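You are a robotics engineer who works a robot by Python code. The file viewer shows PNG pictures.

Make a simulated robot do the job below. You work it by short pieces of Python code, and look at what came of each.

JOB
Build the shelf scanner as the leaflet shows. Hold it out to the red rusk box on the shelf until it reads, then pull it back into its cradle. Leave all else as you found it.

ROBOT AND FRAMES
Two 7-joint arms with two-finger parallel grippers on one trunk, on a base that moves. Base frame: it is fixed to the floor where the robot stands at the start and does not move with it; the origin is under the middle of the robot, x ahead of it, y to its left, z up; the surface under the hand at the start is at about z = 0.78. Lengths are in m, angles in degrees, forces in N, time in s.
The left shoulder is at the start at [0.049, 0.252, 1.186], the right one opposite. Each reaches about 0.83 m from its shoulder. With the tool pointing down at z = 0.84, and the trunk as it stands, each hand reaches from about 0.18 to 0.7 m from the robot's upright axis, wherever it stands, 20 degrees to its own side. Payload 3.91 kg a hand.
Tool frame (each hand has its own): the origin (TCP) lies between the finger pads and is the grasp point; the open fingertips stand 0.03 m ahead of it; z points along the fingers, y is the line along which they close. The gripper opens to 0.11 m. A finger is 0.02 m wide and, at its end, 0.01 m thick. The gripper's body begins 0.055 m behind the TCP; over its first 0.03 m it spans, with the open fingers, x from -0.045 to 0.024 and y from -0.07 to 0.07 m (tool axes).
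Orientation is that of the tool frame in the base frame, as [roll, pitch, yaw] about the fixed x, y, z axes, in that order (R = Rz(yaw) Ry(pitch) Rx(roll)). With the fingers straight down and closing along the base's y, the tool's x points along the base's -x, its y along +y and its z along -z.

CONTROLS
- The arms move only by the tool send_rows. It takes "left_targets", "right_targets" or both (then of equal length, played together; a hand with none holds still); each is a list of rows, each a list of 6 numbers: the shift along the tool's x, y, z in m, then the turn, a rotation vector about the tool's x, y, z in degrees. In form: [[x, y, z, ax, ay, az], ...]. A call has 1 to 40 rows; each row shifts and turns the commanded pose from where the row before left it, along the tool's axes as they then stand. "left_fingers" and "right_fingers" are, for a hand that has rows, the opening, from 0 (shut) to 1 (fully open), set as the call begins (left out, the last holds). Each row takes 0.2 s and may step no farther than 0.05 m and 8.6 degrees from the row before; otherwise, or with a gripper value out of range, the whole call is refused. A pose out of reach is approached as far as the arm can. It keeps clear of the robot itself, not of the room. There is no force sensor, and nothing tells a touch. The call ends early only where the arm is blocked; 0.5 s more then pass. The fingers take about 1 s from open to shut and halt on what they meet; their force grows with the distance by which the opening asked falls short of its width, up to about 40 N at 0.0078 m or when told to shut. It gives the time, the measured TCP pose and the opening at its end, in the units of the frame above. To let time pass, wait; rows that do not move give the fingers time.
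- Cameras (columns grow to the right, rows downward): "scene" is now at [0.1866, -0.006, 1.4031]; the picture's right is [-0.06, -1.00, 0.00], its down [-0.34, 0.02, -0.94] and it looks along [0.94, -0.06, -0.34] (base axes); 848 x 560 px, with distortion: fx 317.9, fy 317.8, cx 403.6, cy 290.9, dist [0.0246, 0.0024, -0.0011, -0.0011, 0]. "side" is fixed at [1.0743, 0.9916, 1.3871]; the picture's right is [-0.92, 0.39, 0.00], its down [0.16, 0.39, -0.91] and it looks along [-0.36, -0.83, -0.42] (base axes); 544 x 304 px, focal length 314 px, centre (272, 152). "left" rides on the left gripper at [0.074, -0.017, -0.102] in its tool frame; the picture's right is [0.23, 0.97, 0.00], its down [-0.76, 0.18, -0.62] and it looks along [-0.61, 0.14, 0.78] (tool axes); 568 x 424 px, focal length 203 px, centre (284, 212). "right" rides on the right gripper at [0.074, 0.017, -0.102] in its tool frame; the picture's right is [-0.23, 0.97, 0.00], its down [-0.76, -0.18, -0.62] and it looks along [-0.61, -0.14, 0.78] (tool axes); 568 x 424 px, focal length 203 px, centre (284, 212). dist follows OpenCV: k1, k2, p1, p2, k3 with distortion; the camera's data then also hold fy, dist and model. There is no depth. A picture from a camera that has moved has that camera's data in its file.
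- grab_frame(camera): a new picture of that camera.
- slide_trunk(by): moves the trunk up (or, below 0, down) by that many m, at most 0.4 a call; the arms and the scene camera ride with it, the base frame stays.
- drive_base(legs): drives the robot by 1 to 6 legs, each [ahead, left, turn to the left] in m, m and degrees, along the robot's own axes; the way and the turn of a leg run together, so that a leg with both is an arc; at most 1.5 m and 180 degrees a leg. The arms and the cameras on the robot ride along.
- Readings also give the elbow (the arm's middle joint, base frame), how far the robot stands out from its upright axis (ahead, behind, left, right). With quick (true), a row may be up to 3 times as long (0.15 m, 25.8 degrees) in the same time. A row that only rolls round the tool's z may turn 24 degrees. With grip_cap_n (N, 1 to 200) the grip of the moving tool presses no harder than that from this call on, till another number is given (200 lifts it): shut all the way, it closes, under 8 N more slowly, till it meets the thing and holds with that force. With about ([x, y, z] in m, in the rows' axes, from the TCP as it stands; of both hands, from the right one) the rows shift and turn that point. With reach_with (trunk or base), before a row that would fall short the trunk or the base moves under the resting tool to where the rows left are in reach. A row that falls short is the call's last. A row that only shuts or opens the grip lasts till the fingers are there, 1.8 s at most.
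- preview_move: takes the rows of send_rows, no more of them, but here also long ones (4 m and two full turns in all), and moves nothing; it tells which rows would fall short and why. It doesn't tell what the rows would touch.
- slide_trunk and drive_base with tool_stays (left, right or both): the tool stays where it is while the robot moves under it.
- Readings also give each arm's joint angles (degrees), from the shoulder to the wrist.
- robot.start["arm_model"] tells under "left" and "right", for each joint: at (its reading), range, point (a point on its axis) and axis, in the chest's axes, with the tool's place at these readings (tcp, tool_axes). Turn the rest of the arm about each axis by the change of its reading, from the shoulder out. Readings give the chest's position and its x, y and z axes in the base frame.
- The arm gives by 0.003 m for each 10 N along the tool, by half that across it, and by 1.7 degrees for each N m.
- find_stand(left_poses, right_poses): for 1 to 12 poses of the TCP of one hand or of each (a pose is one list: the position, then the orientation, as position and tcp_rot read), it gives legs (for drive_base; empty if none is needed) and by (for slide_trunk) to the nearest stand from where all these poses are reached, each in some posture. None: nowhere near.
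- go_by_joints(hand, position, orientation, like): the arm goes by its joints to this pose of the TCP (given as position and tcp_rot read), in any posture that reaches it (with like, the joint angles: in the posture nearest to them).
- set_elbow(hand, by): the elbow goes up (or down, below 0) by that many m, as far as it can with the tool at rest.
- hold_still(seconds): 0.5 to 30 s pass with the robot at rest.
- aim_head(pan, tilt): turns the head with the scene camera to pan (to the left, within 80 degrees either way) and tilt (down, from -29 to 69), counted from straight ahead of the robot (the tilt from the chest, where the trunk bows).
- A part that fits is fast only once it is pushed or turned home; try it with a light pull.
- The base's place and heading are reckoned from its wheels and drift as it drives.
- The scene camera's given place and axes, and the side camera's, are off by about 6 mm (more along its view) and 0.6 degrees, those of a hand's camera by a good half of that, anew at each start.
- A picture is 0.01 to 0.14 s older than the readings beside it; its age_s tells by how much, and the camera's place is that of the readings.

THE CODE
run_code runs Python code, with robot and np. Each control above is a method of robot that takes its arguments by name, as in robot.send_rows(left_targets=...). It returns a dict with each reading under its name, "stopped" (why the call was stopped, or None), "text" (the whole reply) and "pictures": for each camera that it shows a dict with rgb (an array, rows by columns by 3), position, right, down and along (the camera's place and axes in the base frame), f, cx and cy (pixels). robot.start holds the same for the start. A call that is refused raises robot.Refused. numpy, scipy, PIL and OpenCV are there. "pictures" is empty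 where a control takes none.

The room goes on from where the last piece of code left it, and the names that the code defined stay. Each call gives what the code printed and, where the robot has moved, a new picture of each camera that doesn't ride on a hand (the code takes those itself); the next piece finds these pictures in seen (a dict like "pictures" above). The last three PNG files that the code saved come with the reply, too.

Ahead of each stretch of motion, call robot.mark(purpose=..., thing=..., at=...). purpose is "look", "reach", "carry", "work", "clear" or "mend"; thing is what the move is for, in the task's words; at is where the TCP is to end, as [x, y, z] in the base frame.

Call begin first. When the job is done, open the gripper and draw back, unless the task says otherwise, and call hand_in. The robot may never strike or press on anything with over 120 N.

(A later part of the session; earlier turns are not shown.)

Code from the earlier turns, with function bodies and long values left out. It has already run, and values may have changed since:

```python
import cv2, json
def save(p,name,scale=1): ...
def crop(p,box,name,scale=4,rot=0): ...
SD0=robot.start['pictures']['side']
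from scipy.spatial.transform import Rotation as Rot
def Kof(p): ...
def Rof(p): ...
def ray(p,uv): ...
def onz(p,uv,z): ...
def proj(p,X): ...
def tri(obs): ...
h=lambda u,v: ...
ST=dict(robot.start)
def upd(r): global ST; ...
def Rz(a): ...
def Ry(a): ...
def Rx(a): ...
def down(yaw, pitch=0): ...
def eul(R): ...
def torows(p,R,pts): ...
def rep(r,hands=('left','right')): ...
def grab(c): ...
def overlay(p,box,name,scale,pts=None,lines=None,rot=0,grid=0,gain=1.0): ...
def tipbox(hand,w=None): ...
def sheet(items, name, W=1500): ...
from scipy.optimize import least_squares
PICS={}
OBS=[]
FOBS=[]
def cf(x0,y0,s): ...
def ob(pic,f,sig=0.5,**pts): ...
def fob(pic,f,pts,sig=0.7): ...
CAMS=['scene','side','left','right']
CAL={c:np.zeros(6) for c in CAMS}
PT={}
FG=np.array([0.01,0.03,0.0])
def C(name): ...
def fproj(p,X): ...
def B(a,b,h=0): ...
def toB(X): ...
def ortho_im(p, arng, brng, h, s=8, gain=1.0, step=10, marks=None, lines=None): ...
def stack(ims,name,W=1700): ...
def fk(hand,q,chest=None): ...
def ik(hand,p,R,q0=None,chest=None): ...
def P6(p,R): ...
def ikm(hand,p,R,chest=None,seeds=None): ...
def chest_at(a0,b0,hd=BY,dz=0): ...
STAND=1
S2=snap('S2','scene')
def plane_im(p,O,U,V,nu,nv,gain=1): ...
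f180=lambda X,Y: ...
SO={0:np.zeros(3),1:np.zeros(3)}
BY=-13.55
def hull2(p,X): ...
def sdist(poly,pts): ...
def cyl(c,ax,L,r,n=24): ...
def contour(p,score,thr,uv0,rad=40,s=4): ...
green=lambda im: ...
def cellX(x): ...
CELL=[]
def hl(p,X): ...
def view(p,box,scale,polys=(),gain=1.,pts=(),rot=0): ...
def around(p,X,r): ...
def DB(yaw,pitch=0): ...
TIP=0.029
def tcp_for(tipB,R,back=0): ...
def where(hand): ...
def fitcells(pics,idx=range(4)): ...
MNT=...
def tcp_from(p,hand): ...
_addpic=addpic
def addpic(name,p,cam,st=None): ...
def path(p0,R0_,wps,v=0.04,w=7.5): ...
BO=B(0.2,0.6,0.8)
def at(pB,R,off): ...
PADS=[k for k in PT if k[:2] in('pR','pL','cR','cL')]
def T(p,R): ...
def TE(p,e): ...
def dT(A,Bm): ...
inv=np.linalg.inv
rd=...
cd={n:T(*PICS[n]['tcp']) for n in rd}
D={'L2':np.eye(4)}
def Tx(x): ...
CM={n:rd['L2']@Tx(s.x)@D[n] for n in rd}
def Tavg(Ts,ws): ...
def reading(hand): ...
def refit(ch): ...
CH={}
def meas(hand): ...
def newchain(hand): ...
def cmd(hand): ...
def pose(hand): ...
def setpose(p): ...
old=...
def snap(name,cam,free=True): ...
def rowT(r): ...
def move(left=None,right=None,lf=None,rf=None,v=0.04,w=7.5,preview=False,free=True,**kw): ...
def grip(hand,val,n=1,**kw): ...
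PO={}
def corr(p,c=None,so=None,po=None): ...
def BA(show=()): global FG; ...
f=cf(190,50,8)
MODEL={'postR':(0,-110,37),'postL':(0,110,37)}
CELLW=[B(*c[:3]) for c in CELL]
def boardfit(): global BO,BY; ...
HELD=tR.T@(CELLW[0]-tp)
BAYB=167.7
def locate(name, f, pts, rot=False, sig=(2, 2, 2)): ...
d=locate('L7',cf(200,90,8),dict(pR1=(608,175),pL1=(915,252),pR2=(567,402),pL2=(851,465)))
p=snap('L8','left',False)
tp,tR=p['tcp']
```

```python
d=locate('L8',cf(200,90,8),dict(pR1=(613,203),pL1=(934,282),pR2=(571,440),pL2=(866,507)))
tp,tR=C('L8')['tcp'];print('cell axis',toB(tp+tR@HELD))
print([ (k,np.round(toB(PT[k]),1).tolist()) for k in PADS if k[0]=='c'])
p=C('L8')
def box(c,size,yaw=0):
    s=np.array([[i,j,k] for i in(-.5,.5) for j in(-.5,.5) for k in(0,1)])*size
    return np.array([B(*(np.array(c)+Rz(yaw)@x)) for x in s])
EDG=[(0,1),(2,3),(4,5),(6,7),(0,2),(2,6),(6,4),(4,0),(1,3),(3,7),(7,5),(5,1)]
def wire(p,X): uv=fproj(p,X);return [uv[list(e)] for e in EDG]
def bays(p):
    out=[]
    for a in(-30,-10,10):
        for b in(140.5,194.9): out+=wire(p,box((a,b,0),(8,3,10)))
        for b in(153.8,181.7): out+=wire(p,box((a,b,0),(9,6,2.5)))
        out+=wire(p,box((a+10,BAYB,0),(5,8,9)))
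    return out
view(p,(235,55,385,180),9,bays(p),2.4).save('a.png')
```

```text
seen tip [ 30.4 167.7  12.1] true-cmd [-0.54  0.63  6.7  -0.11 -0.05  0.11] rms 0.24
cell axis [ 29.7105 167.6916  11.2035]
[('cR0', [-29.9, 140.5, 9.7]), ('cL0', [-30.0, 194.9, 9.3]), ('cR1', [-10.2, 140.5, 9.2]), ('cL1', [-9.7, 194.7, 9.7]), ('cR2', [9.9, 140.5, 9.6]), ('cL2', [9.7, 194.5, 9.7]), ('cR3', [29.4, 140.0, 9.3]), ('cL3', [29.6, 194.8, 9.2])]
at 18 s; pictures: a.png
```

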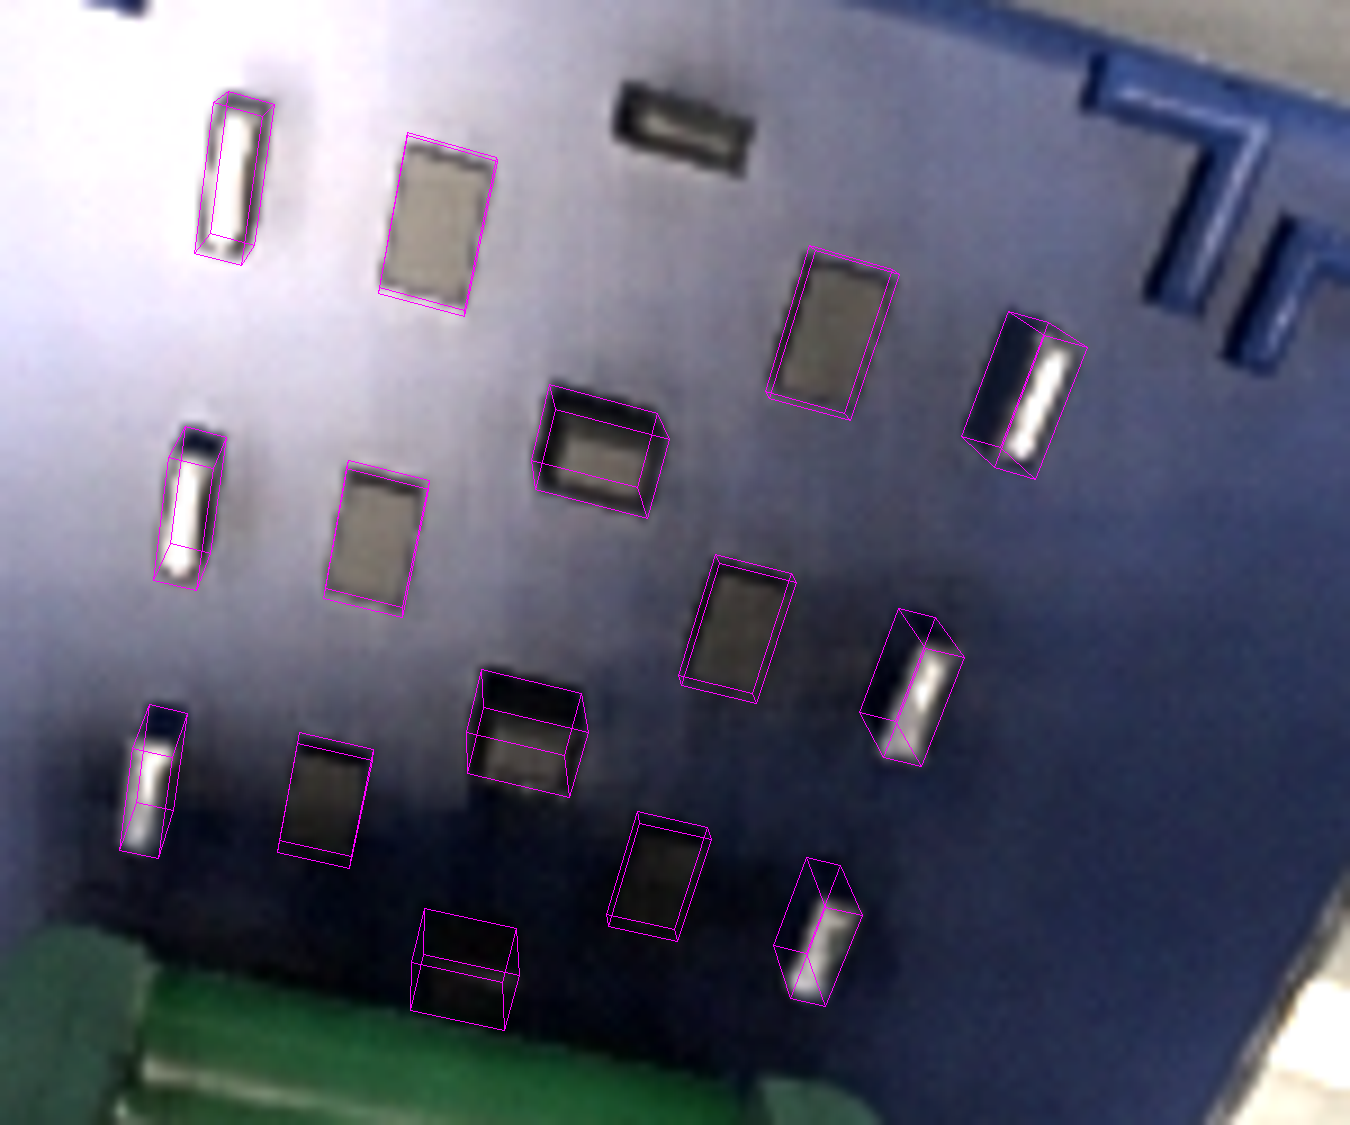

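```python
def gray(p): 
    g=cv2.cvtColor(p['rgb'],cv2.COLOR_RGB2GRAY).astype(np.float32);g=np.log(g+12);g=g-cv2.GaussianBlur(g,(0,0),6)
    return np.clip(128+g*110,0,255).astype(np.uint8)
def lk(pa,pb,uv,guess=None,win=15):
    uv=(np.array(uv,np.float32)-0.5).reshape(-1,1,2);g=uv.copy() if guess is None else (np.array(guess,np.float32)-0.5).reshape(-1,1,2)
    o,st,err=cv2.calcOpticalFlowPyrLK(gray(pa),gray(pb),uv,g,winSize=(win,win),maxLevel=1,flags=cv2.OPTFLOW_USE_INITIAL_FLOW,criteria=(3,50,0.001))
    return o.reshape(-1,2)+0.5,st.ravel()>0
def follow(na,nb,XB):
    # hand's place in picture nb, from board points XB tracked from picture na
    pa,pb=C(na),C(nb);X=np.array([B(*x) for x in XB]);ua=fproj(pa,X)
    ok=(ua[:,0]>8)&(ua[:,0]<560)&(ua[:,1]>8)&(ua[:,1]<416)
    ub,st=lk(pa,pb,ua[ok],fproj(pb,X[ok]))
    pts={tuple(x):u for x,u,s in zip(np.array(XB)[ok],ub,st) if s}
    return locate(nb,lambda x,y:(x,y),pts)
BAYPTS=[(a,b,h) for a in(-30,-10,10) for b,h in((140.5,9),(194.9,9),(153.8,2.5),(181.7,2.5))]+[(-20,BAYB,8),(0,BAYB,8),(-39,BAYB,8),(-46,203,3),(-46,132,3),(-28,92,3),(-15,75,5),(15,75,5)]
def nudge(hand,dB,v=0.003,**kw):
    p,R=pose(hand);return move(**{hand:[(p+Rz(BY)@np.array(dB)/1000,R,v)]},**kw)
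r=nudge('left',(0,0,-4),0.002,free=False)
p=snap('L9','left',False);follow('L8','L9',BAYPTS)
print(lk(C('L8'),C('L9'),[(283,176),(270,170),(300,182)])[0])
```

```text
t=18.7 left tip [ 30.9 167.1   1.4] [-0.  0.  0.] meas-cmd [-0.7  0.1 10.4 -0.1 -0.4  0. ] w=48.6 q [106, 68, -90, 128, -94, 87, -119]
seen tip [ 30.5 167.7  11.3] true-cmd [-0.59  0.61  9.87 -0.06 -0.36  0.07] rms 0.18
[[270.7612 174.157 ]
 [270.0728 170.6243]
 [298.4031 182.1115]]
at 19 s; pictures: scene, side
```

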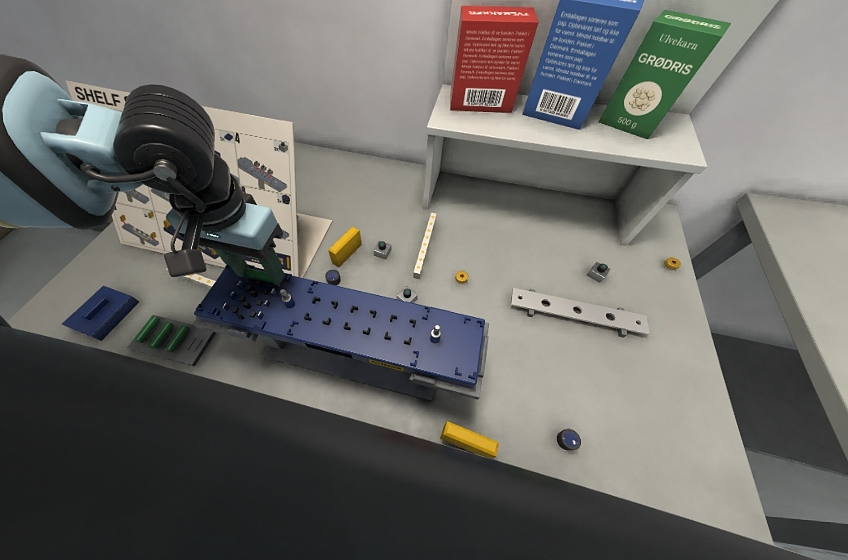

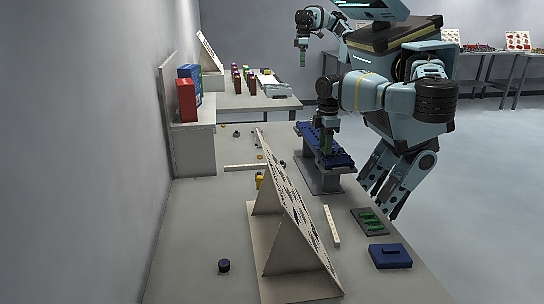

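```python
r=nudge('left',(0,0,12.6),0.005,free=False)
p=snap('L10','left',False);follow('L8','L10',BAYPTS)
stack([view(C(n),(200,90,370,220),4.5,gain=2.4) for n in('L9','L10')],'a.png')
```

```text
t=19.6 left tip [ 30.9 167.1  14. ] [-0.  0.  0.] meas-cmd [-0.6  0.3 -2.5 -0.1 -0.2  0.1] w=48.5 q [106, 68, -90, 129, -94, 88, -119]
seen tip [ 30.1 167.9  11.4] true-cmd [-0.87  0.86 -2.63 -0.06 -0.18  0.06] rms 0.14
at 20 s; pictures: scene, side, a.png
```

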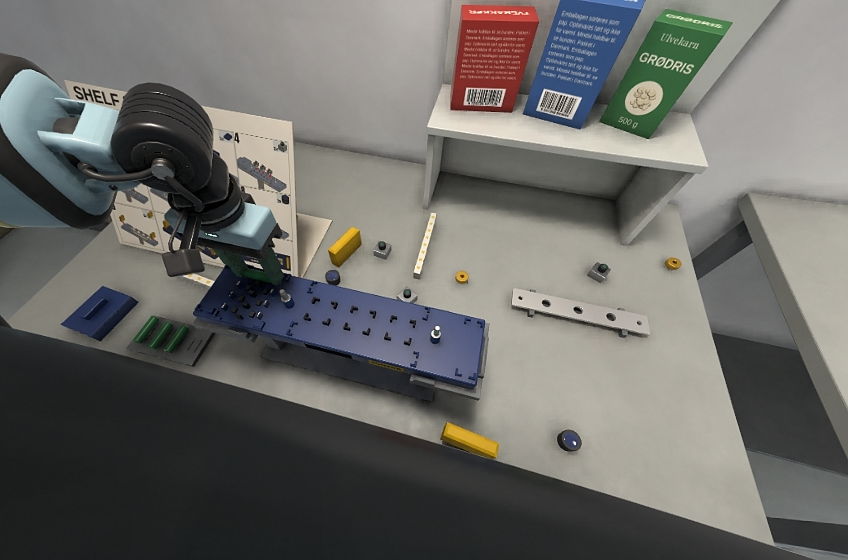

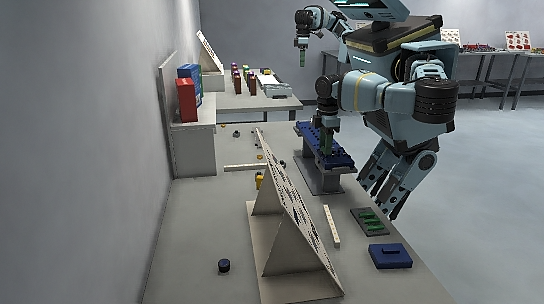

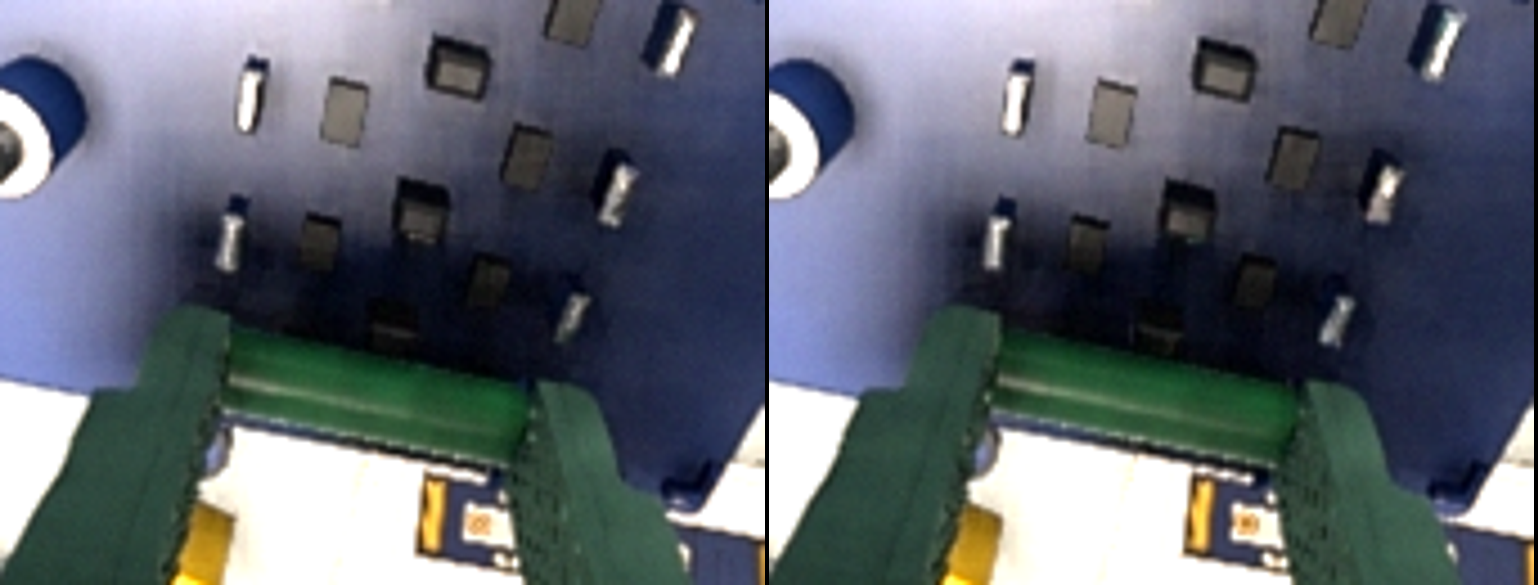

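```python
r=nudge('left',(0,0,1.6),0.005,free=False)
p=snap('L11','left',False);follow('L8','L11',BAYPTS)
def heldfit(n,x0=None):
    p=C(n);tp,tR=p['tcp'];mk=lambda x:cyl(tp+tR@np.array([x[0],x[1],HELD[2]*1000])/1000,tR[:,1],0.0492,0.0069)
    x0=np.array([HELD[0]*1000,0.]);h=hull2(p,mk(x0));u=h.mean(0)
    im=p['rgb'].astype(np.float32);out=[]
    for du in(-20,-10,0,10,20):
        vs=np.arange(u[1]+du*0.2-2,u[1]+du*0.2+14,0.1);prof=cv2.remap(im,np.full((1,len(vs)),u[0]+du-.5,np.float32),(vs[None]-.5).astype(np.float32),cv2.INTER_CUBIC)[0]
        g=np.gradient(prof[:,2]);out.append(vs[np.argmax(g*(vs>vs[0]+7))])
    return np.round(out,1)
for n in('L7','L8','L9','L10','L11'): print(n,heldfit(n))
SS=snap('S3','scene')
print(lk(S2,SS,[(198,312),(230,266),(283,293),(436,330),(475,375)])[0]-[(198,312),(230,266),(283,293),(436,330),(475,375)])
SDa=snap('SD2','side');uv=[(328,165),(352,165),(298,124),(328,140),(311,119)];print(lk(SD0,SDa,uv,win=9)[0]-uv)
```

```text
t=20.2 left tip [ 30.9 167.1  15.6] [-0.  0.  0.] meas-cmd [-0.7 -0.5 -0.5  0.2 -0.2  0.1] w=48.5 q [107, 68, -90, 128, -94, 88, -119]
seen tip [ 30.  167.9  11.6] true-cmd [-0.92  0.7  -4.05  0.15 -0.2   0.09] rms 0.16
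L7 [183.4 184.8 186.8 188.8 190.8]
L8 [186.7 188.7 190.7 192.7 194.7]
L9 [186.9 188.8 190.8 192.4 194.8]
L10 [187.6 189.5 191.5 193.5 194.6]
L11 [187.6 189.5 191.5 193.5 191. ]
[[-0.1461 -1.8366]
 [-0.7395  0.209 ]
 [ 0.7285 -0.9758]
 [ 0.6519 -0.3908]
 [ 0.1714 -0.2314]]
[[ 0.5289 -0.1358]
 [-0.2832 -0.4926]
 [ 0.1187  0.0176]
 [ 5.2482  5.4454]
 [ 0.2285 -0.0393]]
at 20 s; pictures: scene, side
```

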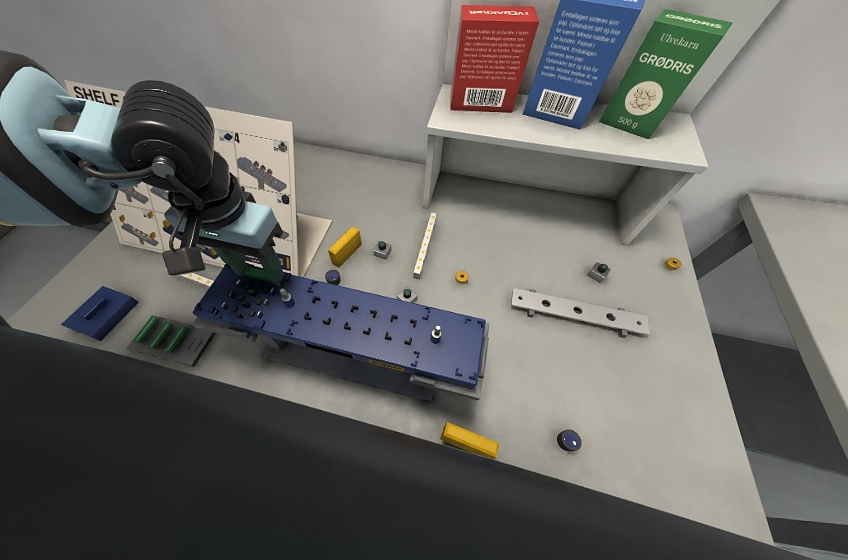

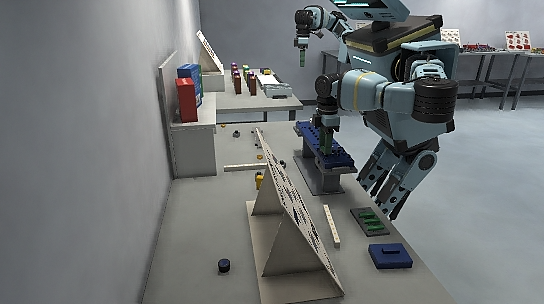

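```python
def feat(p):
    if 'ft' not in PICS[p['name']]:
        g=np.log(p['rgb'].astype(np.float32)+15);g=cv2.GaussianBlur(g,(0,0),0.6)
        PICS[p['name']]['ft']=g-cv2.GaussianBlur(g,(0,0),8)
    return PICS[p['name']]['ft']
def match1(pa,pb,X,rad=9,search=6):
    u0=fproj(pb,X)[0];H,W=pb['rgb'].shape[:2]
    c=np.round(u0).astype(int)
    if not(rad+search<c[0]<W-rad-search-1 and rad+search<c[1]<H-rad-search-1): return None,0
    gx,gy=np.meshgrid(np.arange(-rad,rad+1),np.arange(-rad,rad+1))
    Xs=onz(pb,np.c_[gx.ravel()+u0[0],gy.ravel()+u0[1]],X[2]);ua=(fproj(pa,Xs)-.5).astype(np.float32).reshape(gx.shape+(2,))
    if ua.min()<0 or ua[...,0].max()>pa['rgb'].shape[1]-1 or ua[...,1].max()>pa['rgb'].shape[0]-1: return None,0
    t=cv2.remap(feat(pa),ua[...,0],ua[...,1],cv2.INTER_CUBIC)
    w=feat(pb)[c[1]-rad-search:c[1]+rad+search+1,c[0]-rad-search:c[0]+rad+search+1]
    m=cv2.matchTemplate(w,t,cv2.TM_CCOEFF_NORMED);j,i=np.unravel_index(m.argmax(),m.shape)
    if not(0<i<2*search and 0<j<2*search): return None,0
    sub=lambda a,b,c_:0.5*(a-c_)/(a-2*b+c_)
    return np.array([c[0]-search+i+.5+sub(*m[j,i-1:i+2]),c[1]-search+j+.5+sub(*m[j-1:j+2,i])]),m.max()
def follow(na,nb,XB,thr=0.8,**kw):
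    pb=C(nb);pts={}
    for x in XB:
        best=max([match1(C(n),pb,B(*x),**kw) for n in([na] if isinstance(na,str) else na)],key=lambda t:t[1])
        if best[1]>thr: pts[tuple(x)]=best[0]
    print(len(pts),'pts',end=' ')
    if len(pts)<3: return None
    return locate(nb,lambda x,y:(x,y),pts)
follow('L6','L7',BAYPTS);follow('L2','L7',BAYPTS,0.7);follow('L6','L8',BAYPTS)
robot.mark(purpose='clear',thing='cell 1',at=at((30,BAYB,40),DB(0),HELD).tolist())
r=nudge('left',(0,0,-4.6),0.005,free=False)
grip('left',0.56)
def reach_cell(i,pitch):
    R=DB(90,pitch);c=CELL[i][:3];p0,R0_=pose('left');a0=toB(p0)[0]
    robot.mark(purpose='reach',thing='cell %d'%(i+1),at=at(c,R,HOLD).tolist())
    move(left=[(at((a0,BAYB+3,45),DB(0),HOLD),DB(0),0.025),(at((a0*.6+c[0]*.4,270,45),DB(40,pitch*.3),HOLD),DB(40,pitch*.3)),(at(c,R,HOLD)-R[:,2]*0.09,R),(at(c,R,HOLD)-R[:,2]*0.025,R,0.03)],lf=0.58)
    return R
HOLD=np.array([0,0,0.030])
Rc=reach_cell(1,-15)
p=snap('L12','left')
view(p,(170,60,400,260),4,[hl(p,cellX(x)) for x in CELL[1:]],1.6).save('a.png')
```

```text
19 pts seen tip [ 30.6 168.4  20.7] true-cmd [-0.28  1.34  5.08 -0.1  -0.03  0.01] rms 0.16
4 pts seen tip [ 30.4 170.   24.4] true-cmd [-0.5   2.9   8.76 -0.07 -0.04 -0.07] rms 0.52
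19 pts seen tip [ 30.8 167.7  12.3] true-cmd [-0.14  0.66 -3.35 -0.12 -0.06  0.05] rms 0.19
t=20.9 left tip [ 30.9 167.1  11. ] [-0.  0.  0.] meas-cmd [-0.3 -0.3 -0.6 -0.2 -0.1  0.1] w=48.5 q [106, 68, -90, 128, -94, 87, -119]
t=21.4 left grip w=61.8 meas-cmd [ 0.7  0.  -0.9 -0.1 -0.1  0. ] None
t=25.4 left tip [ -57.3  352.4 -106.7] [ 0. 15. 90.] meas-cmd [-1.4 -0.5 -1.6 -0.   0.2  0.2] w=63.8 q [96, 100, -105, 114, -84, 59, -82]
at 25 s; pictures: scene, side, a.png
```

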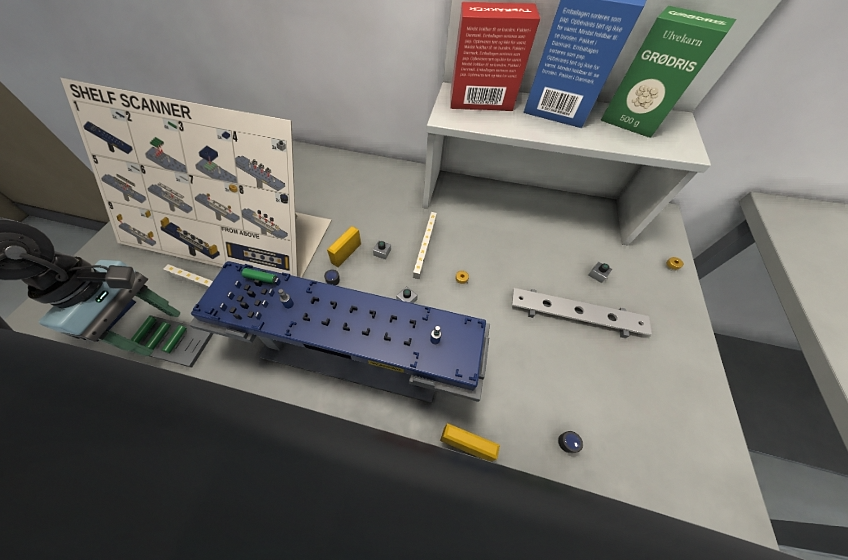

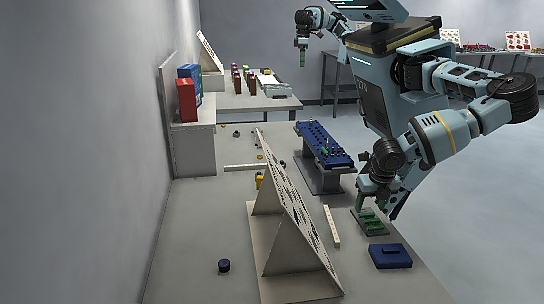

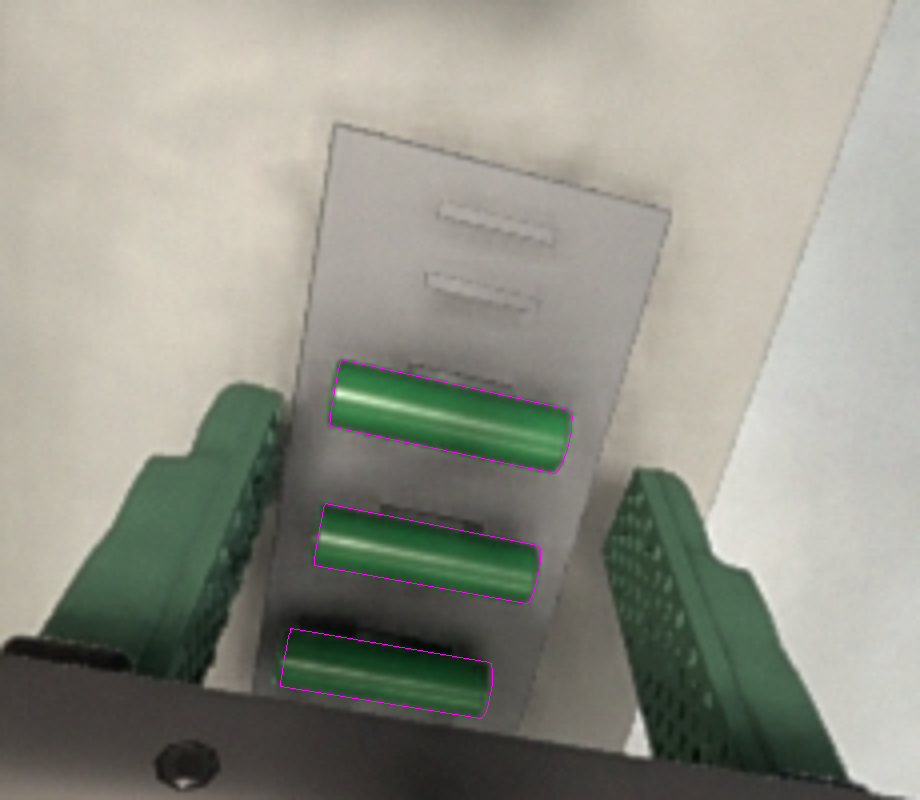

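```python
def cell_rel(name,i):
    # the cell's centre in the tool frame, from its outline (height kept as known)
    p=C(name);x0=CELL[i].copy();c=contour(p,green,0.16,fproj(p,B(*x0[:3]))[0],60)[::2];c=c[np.abs(sdist(hull2(p,cellX(x0)),c))<2.5]
    s=least_squares(lambda x:np.r_[sdist(hull2(p,cellX(np.r_[x,x0[3:]])),c),(x[2]-x0[2])*3],x0[:3],loss='soft_l1',f_scale=0.4)
    tp,tR=p['tcp'];h=tR.T@(B(*s.x)-tp);print('cell in tool',np.round(h*1000,1),len(c));return h
def take_cell(i,R,a,Rp):
    global HELD
    c=CELL[i][:3]
    move(left=[(at(c,R,HOLD+[0,0,0.0003]),R,0.012)])
    snap('Lc%d'%i,'left');HELD=cell_rel('Lc%d'%i,i);HELD[1]=0
    r=grip('left',0.0);assert 0.047<r['left_grip_width']<0.051
    robot.mark(purpose='carry',thing='cell %d'%(i+1),at=at((a,BAYB,10),Rp,HELD).tolist())
    move(left=[(at(c,R,HELD)-R[:,2]*0.035,R,0.025),(at((c[0]*.7+a*.3,305,20),DB(50,-8),HELD),DB(50,-8)),(at((a,200,46),DB(8),HELD),Rz(8)@Rp),(at((a,BAYB,34),Rp,HELD),Rp,0.025),(at((a,BAYB,21),Rp,HELD),Rp,0.012)])
    p=snap('Lh%d'%i,'left');d=follow(['L6','L8'],'Lh%d'%i,BAYPTS);p=C('Lh%d'%i);tp,tR=p['tcp']
    view(p,(200,60,380,220),5,[hl(p,cyl(tp+tR@HELD,tR[:,1],0.05,0.007))],2.4,pts=fproj(p,[PT[k] for k in PADS+['postL']])).save('a.png')
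    return d
d=take_cell(1,Rc,10,DB(0))
```

```text
t=26.3 left tip [ -57.1  346.1 -130.4] [ 0. 15. 90.] meas-cmd [-0.7  0.1 -0.7  0.1  0.1  0.2] w=63.8 q [94, 97, -107, 112, -85, 54, -81]
cell in tool [ 0.6 -0.1 30.9] 321
t=27.3 left grip w=48.7 meas-cmd [-0.2  0.1 -0.5  0.  -0.   0.2] None
t=31.3 left tip [ 10.7 167.7  22.7] [ 0.  0. -0.] meas-cmd [ 0.7  0.  -1.2  0.2  0.1 -0.1] w=48.7 q [111, 70, -92, 133, -92, 88, -117]
7 pts seen tip [ 10.9 168.3  21.2] true-cmd [ 0.27  0.63 -1.48  0.04  0.04 -0.03] rms 0.16
at 31 s; pictures: scene, side, a.png
```

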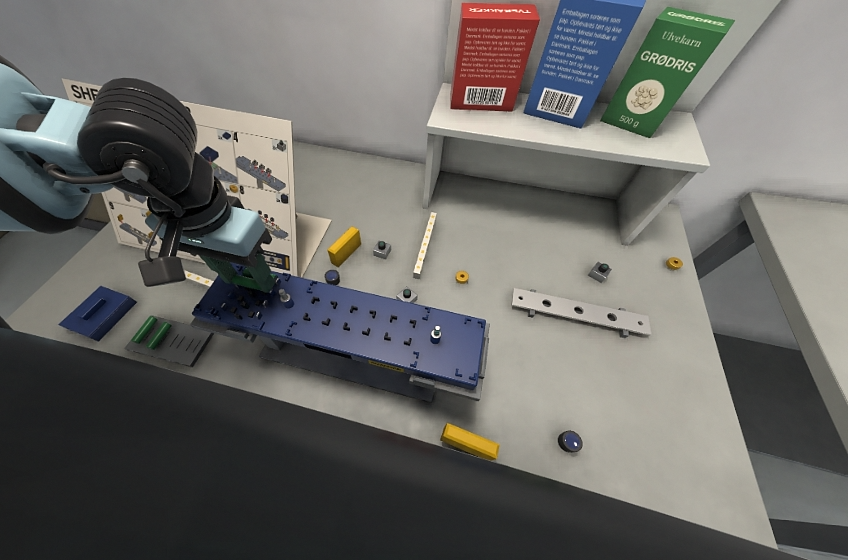

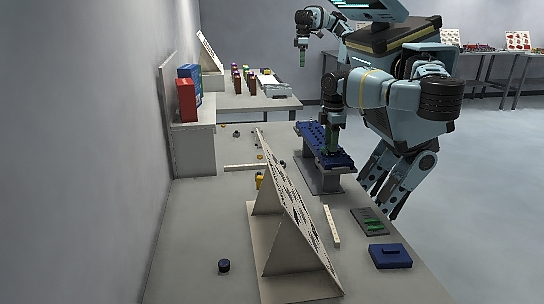

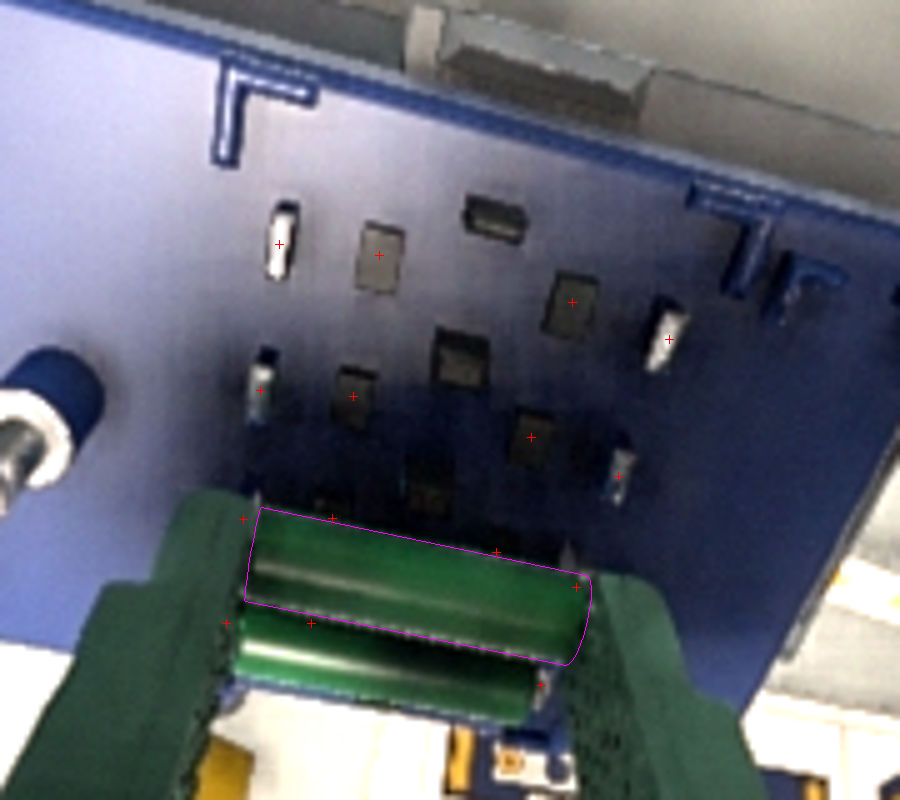

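```python
def press_cell(i,a,Rp,d,pull=True):
    robot.mark(purpose='work',thing='cell %d'%(i+1),at=at((a,BAYB,10),Rp,HELD).tolist())
    t=lambda h:at(np.array([a,BAYB,h])-d,Rp,HELD)
    move(left=[(t(14),Rp,0.004),(t(0.5),Rp,0.004)],free=False)
    snap('Lp%d'%i,'left',False);follow(['Lh%d'%i],'Lp%d'%i,BAYPTS,0.75);tp,tR=C('Lp%d'%i)['tcp'];print('axis pressed',np.round(toB(tp+tR@HELD),1))
    move(left=[(t(13.2),Rp,0.007)],free=False)
    snap('Lq%d'%i,'left',False);follow(['Lp%d'%i],'Lq%d'%i,BAYPTS,0.75);tp,tR=C('Lq%d'%i)['tcp'];print('axis pulled',np.round(toB(tp+tR@HELD),1))
    stack([view(C(n+str(i)),(200,90,370,220),4,gain=2.4) for n in('Lp','Lq')],'a.png')
press_cell(1,10,DB(0),d)
```

```text
t=32.7 left tip [ 10.3 167.1   3.9] [-0.  0. -0.] meas-cmd [ 0.7  0.1  8.9  0.3 -0.1  0. ] w=48.7 q [109, 70, -93, 132, -94, 87, -117]
16 pts seen tip [ 11.1 167.5  12.3] true-cmd [ 0.7   0.32  8.39  0.29 -0.15 -0.01] rms 1.24
axis pressed [ 10.5 167.5  10.4]
t=33.4 left tip [ 10.3 167.1  16.6] [-0.  0.  0.] meas-cmd [ 0.6  0.8 -1.1  0.6  0.1 -0. ] w=48.7 q [110, 70, -92, 133, -93, 88, -117]
20 pts seen tip [ 11.3 167.9  12.5] true-cmd [ 1.06  0.52 -4.04  0.53  0.15  0.03] rms 0.26
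axis pulled [ 10.7 167.9  10.6]
at 33 s; pictures: scene, side, a.png
```

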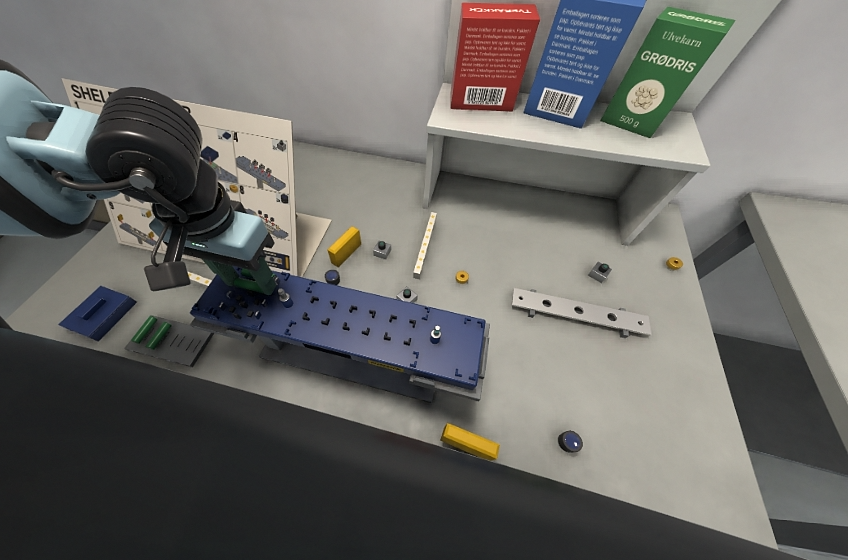

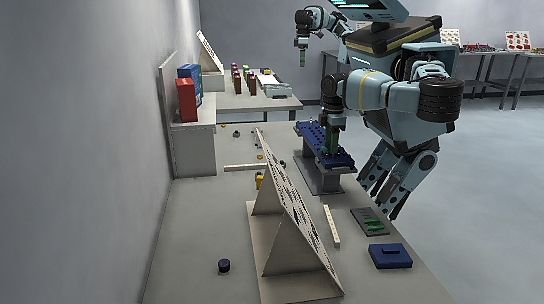

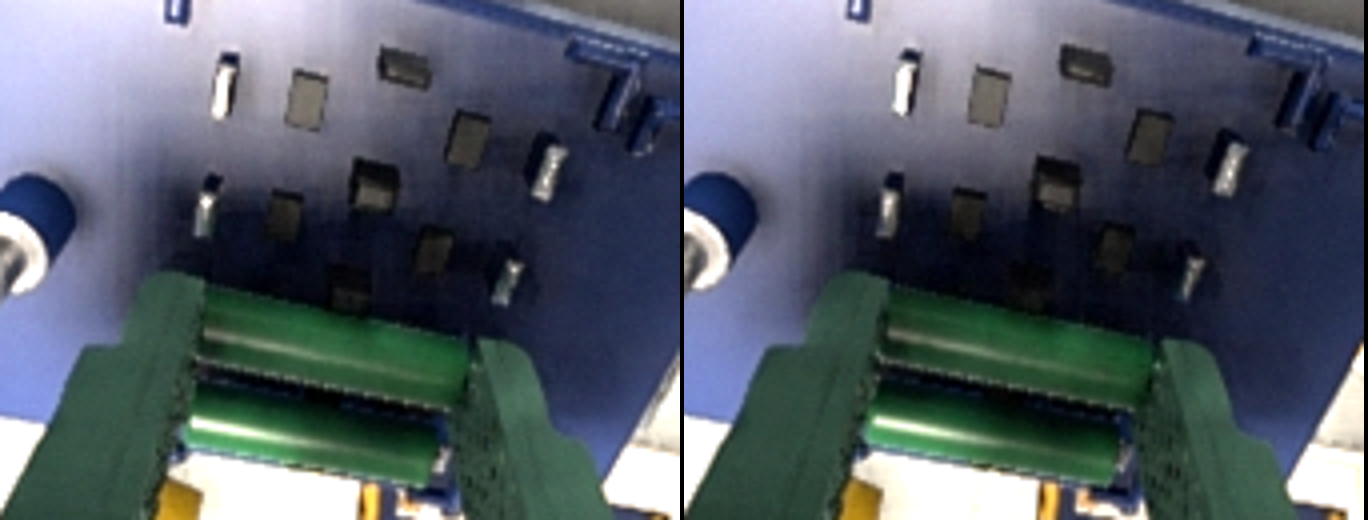

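```python
def let_go_cell(i,a):
    robot.mark(purpose='clear',thing='cell %d'%(i+1),at=at((a,BAYB,40),DB(0),HELD).tolist())
    nudge('left',(0,0,-3.6),0.005,free=False);grip('left',0.56)
let_go_cell(1,10)
Rc=reach_cell(2,-5)
p=snap('L13','left');h=cell_rel('L13',2);print('cmd-based',np.round(pose('left')[1].T@(B(*CELL[2][:3])-pose('left')[0])*1000,1))
assert abs(h[0])<0.003 and abs(h[1])<0.003
d=take_cell(2,Rc,-10,DB(0))
```

```text
t=34.0 left tip [ 10.3 167.1  13. ] [-0.  0.  0.] meas-cmd [-0.5  0.2 -0.3  0.1  0.   0. ] w=48.7 q [109, 70, -92, 133, -94, 87, -117]
t=34.5 left grip w=61.9 meas-cmd [ 0.1  0.4  0.5  0.1 -0.   0.1] None
t=38.6 left tip [ -58.3  379.3 -105.6] [ 0.  5. 90.] meas-cmd [ 0.8  0.3 -0.8  0.2  0.1  0.1] w=63.8 q [96, 100, -103, 116, -96, 62, -74]
cell in tool [ 0.9  1.2 54.7] 287
cmd-based [ 0.1  0.1 54.9]
t=39.6 left tip [ -58.4  377.2 -130.1] [ 0.  5. 90.] meas-cmd [-0.1  0.6 -0.4  0.1  0.1  0. ] w=63.8 q [93, 98, -105, 114, -97, 58, -73]
cell in tool [ 0.8  0.3 30.4] 326
t=40.5 left grip w=48.7 meas-cmd [-0.4  0.4 -0.5  0.1  0.   0. ] None
t=44.5 left tip [ -9.2 167.5  22.4] [ 0.  0. -0.] meas-cmd [-0.3 -1.8 -0.2  0.   0.  -0.1] w=48.7 q [106, 73, -86, 137, -92, 91, -115]
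3 pts seen tip [ -8.3 167.   22.6] true-cmd [ 0.9  -0.56  0.18  0.01  0.01 -0.02] rms 0.08
at 45 s; pictures: scene, side, a.png
```

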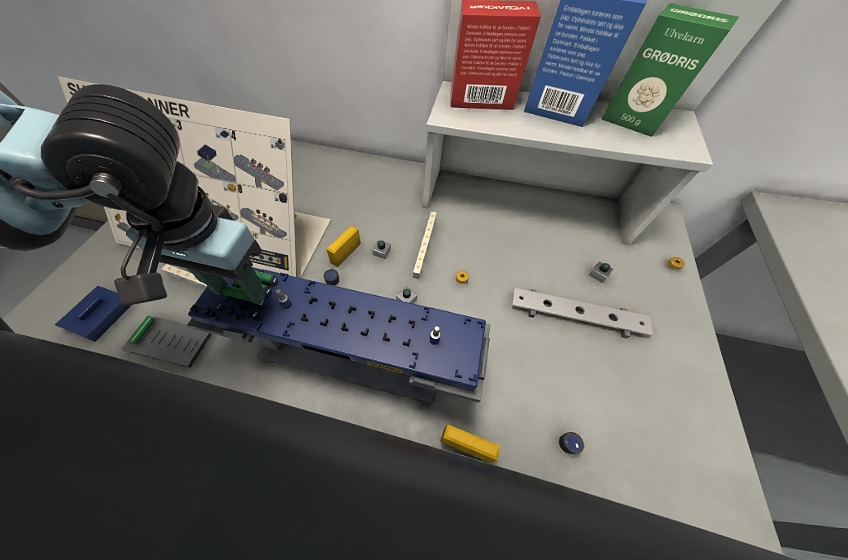

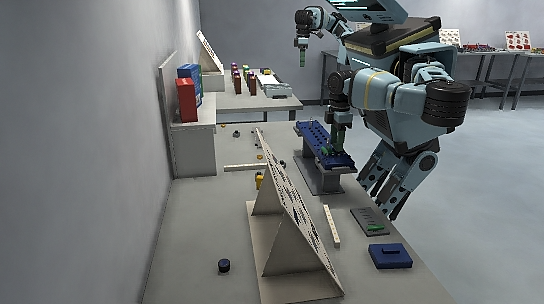

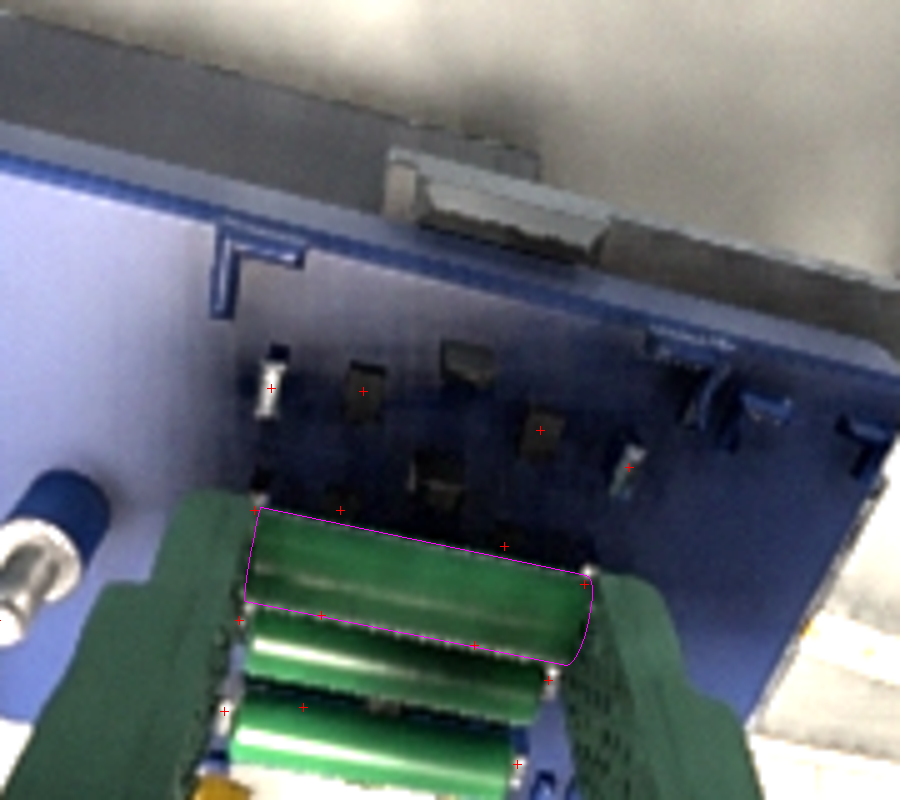

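```python
d2=follow(['L6','L8','Lh1','Lp1'],'Lh2',BAYPTS,0.75)
assert np.abs(d2-d)[:2].max()<1
press_cell(2,-10,DB(0),d2)
```

```text
4 pts seen tip [ -8.3 167.1  22.5] true-cmd [ 0.9  -0.48  0.15  0.02  0.01 -0.03] rms 0.05
t=46.0 left tip [-10.1 168.2   1.8] [-0.  0. -0.] meas-cmd [ 1.2 -0.4  9.9  0.2 -0.5  0. ] w=48.8 q [104, 73, -86, 137, -95, 89, -115]
8 pts seen tip [ -8.3 168.4  11.3] true-cmd [ 1.51  0.17  9.55  0.18 -0.51  0.  ] rms 1.58
axis pressed [ -9.1 168.4   9.9]
t=46.9 left tip [-10.1 168.2  14.5] [-0.  0. -0.] meas-cmd [ 0.8 -0.2 -0.2  0.5 -0.1  0. ] w=48.7 q [104, 73, -86, 137, -94, 90, -115]
20 pts seen tip [ -8.7 168.2  12.1] true-cmd [ 1.35 -0.23 -2.39  0.46 -0.08  0.11] rms 0.45
axis pulled [ -9.5 168.2  10.7]
at 47 s; pictures: scene, side, a.png
```

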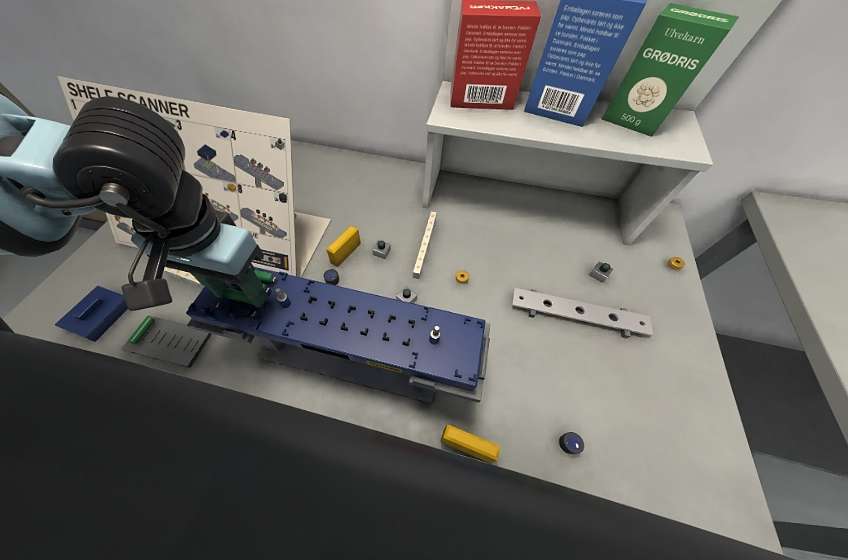

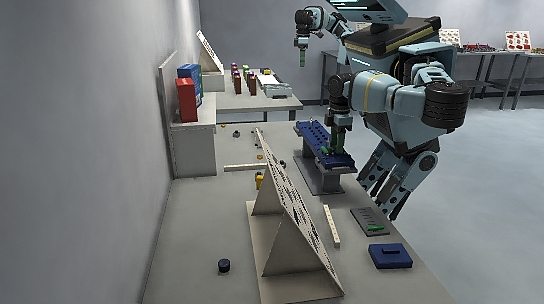

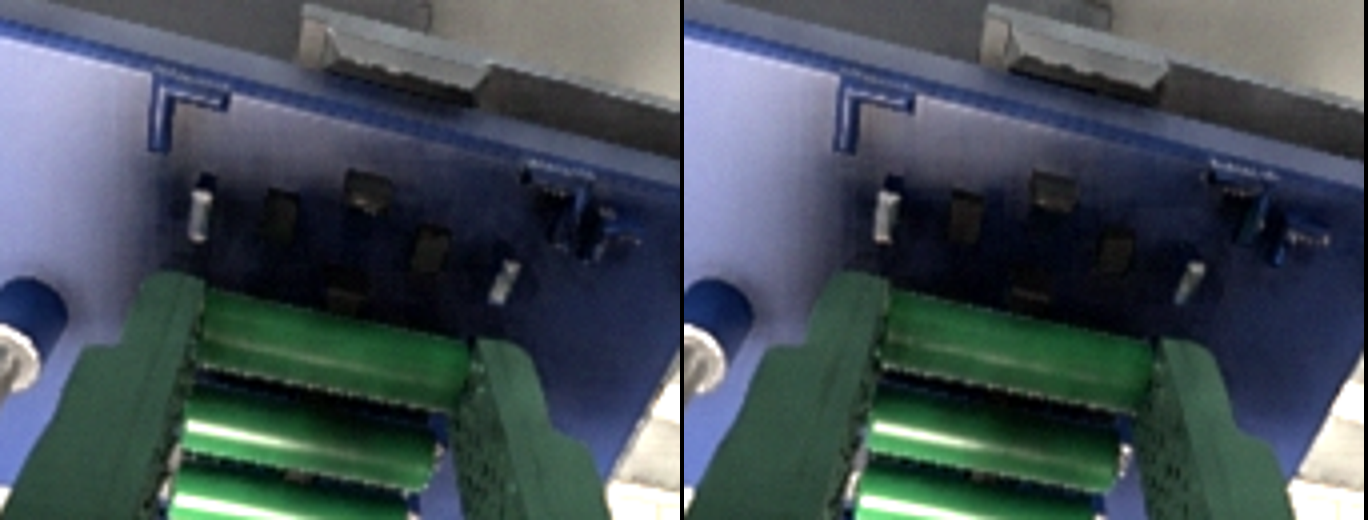

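```python
def unhidden(p,X,half=0.03,below=0.008):
    # false if the line of sight passes the fingers, the held part or the gripper's body
    if 'tcp' not in p: return True
    tp,tR=p['tcp'];o=tR.T@(p['position']-tp);x=tR.T@(X-tp);s=np.linspace(0,1,120)[:,None];q=o+(x-o)*s
    m=0.006
    fing=(np.abs(q[:,0])<0.01+m)&(np.abs(q[:,1])<p['w']/2+0.015+m)&(q[:,2]<0.03+below)
    body=(q[:,0]<0.024+m)&(np.abs(q[:,1])<0.075)&(q[:,2]<-0.045)
    return not(fing|body).any()
def follow(na,nb,XB,thr=0.8,**kw):
    pb=C(nb);pts={}
    for x in XB:
        if not unhidden(pb,B(*x)): continue
        best=max([(None,0)]+[match1(C(n),pb,B(*x),**kw) for n in([na] if isinstance(na,str) else na) if unhidden(C(n),B(*x))],key=lambda t:t[1])
        if best[1]>thr: pts[tuple(x)]=best[0]
    print(len(pts),'pts',end=' ')
    if len(pts)<3: return None
    return locate(nb,lambda x,y:(x,y),pts)
BAYPTS+=[(0,110,20),(0,110,37),(-43,92,3),(-15,45,5),(15,45,5),(28,92,3),(-41,212,3),(-41,233,3),(-38,132,3),(-46,141,3)]
follow('Lh2','Lp2',BAYPTS,0.7);follow('Lp2','Lq2',BAYPTS,0.75)
let_go_cell(2,-10)
Rc=reach_cell(3,0)
p=snap('L14','left');h=cell_rel('L14',3);print('cmd-based',np.round(pose('left')[1].T@(B(*CELL[3][:3])-pose('left')[0])*1000,1))
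assert abs(h[0])<0.003 and abs(h[1])<0.003
d=take_cell(3,Rc,-30,DB(0))
d2=follow(['L6','L8','Lh1','Lp1','Lh2'],'Lh3',BAYPTS,0.75)
```

```text
15 pts seen tip [ -8.4 168.5  11.3] true-cmd [ 1.38  0.27 -3.14  0.17 -0.5   0.04] rms 0.28
18 pts seen tip [ -8.6 168.2  11.8] true-cmd [ 1.36 -0.12 -2.7   0.27 -0.14  0.05] rms 0.32
t=47.3 left tip [-10.1 168.2  10.9] [-0.  0. -0.] meas-cmd [-0.6  0.4  0.7  0.1 -0.2  0. ] w=48.7 q [104, 73, -86, 137, -94, 89, -115]
t=47.9 left grip w=62.0 meas-cmd [ 0.1 -0.2  1.9  0.  -0.1 -0. ] None
t=52.0 left tip [ -55.1  408.7 -104.6] [ 0. -0. 90.] meas-cmd [-0.1  1.4  1.   0.   0.2  0.2] w=64.0 q [93, 100, -99, 114, -99, 64, -74]
cell in tool [ 1.4 -1.6 55.7] 283
cmd-based [ 0.1 -0.1 55.1]
t=53.0 left tip [ -55.   408.7 -129.4] [ 0. -0. 90.] meas-cmd [ 1.5  1.1  0.2 -0.   0.1  0.2] w=64.0 q [91, 98, -101, 112, -100, 59, -73]
cell in tool [ 1.6  0.6 31.1] 212
t=53.9 left grip w=48.6 meas-cmd [ 1.2  1.1  0.3 -0.   0.1  0.2] None
t=58.0 left tip [-28.3 167.6  23.1] [0. 0. 0.] meas-cmd [ 0.3 -0.7 -0.2  0.1  0.   0.2] w=0.0 q [106, 74, -86, 141, -92, 90, -113]
2 pts 6 pts seen tip [-25.8 166.8  22.7] true-cmd [ 2.52 -0.88 -0.37  0.01  0.    0.08] rms 0.07
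at 58 s; pictures: scene, side, a.png
```

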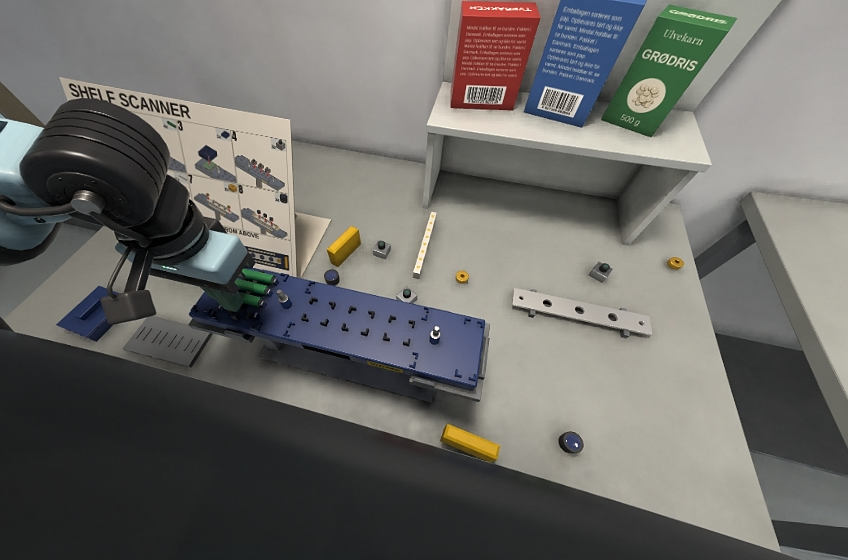

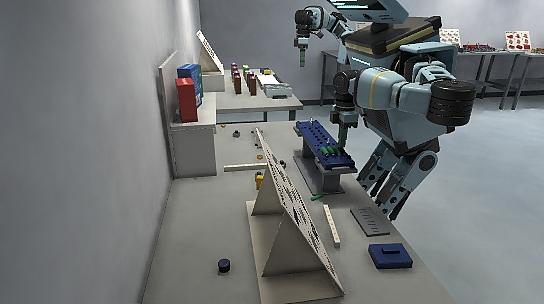

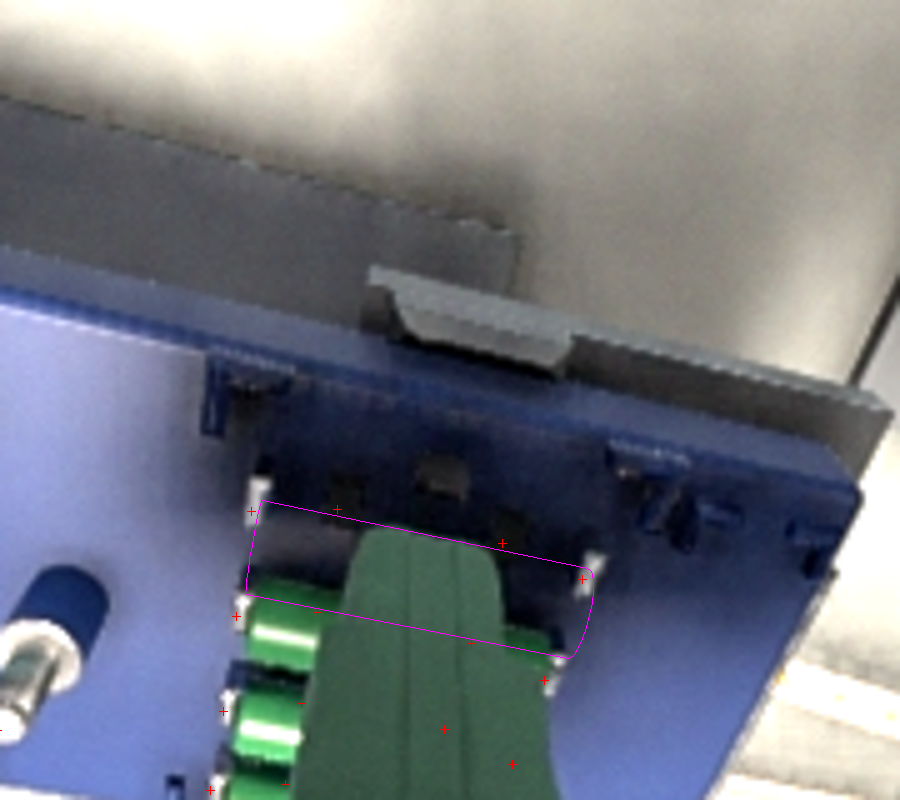

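```python
sd=snap('SD3','side');s=snap('S4','scene');l=C('Lh3')
stack([view(sd,(285,165,385,250),8,gain=1.3),view(C('Lc3'),(190,110,390,250),4,gain=1.6)],'a.png')
view(l,(0,0,568,300),2.5,gain=1.8).save('b.png')
print(toB(onz(sd,(318,196),0.79)))
```

```text
[  54.9165  203.3547 -140.1243]
at 58 s; pictures: a.png, b.png
```

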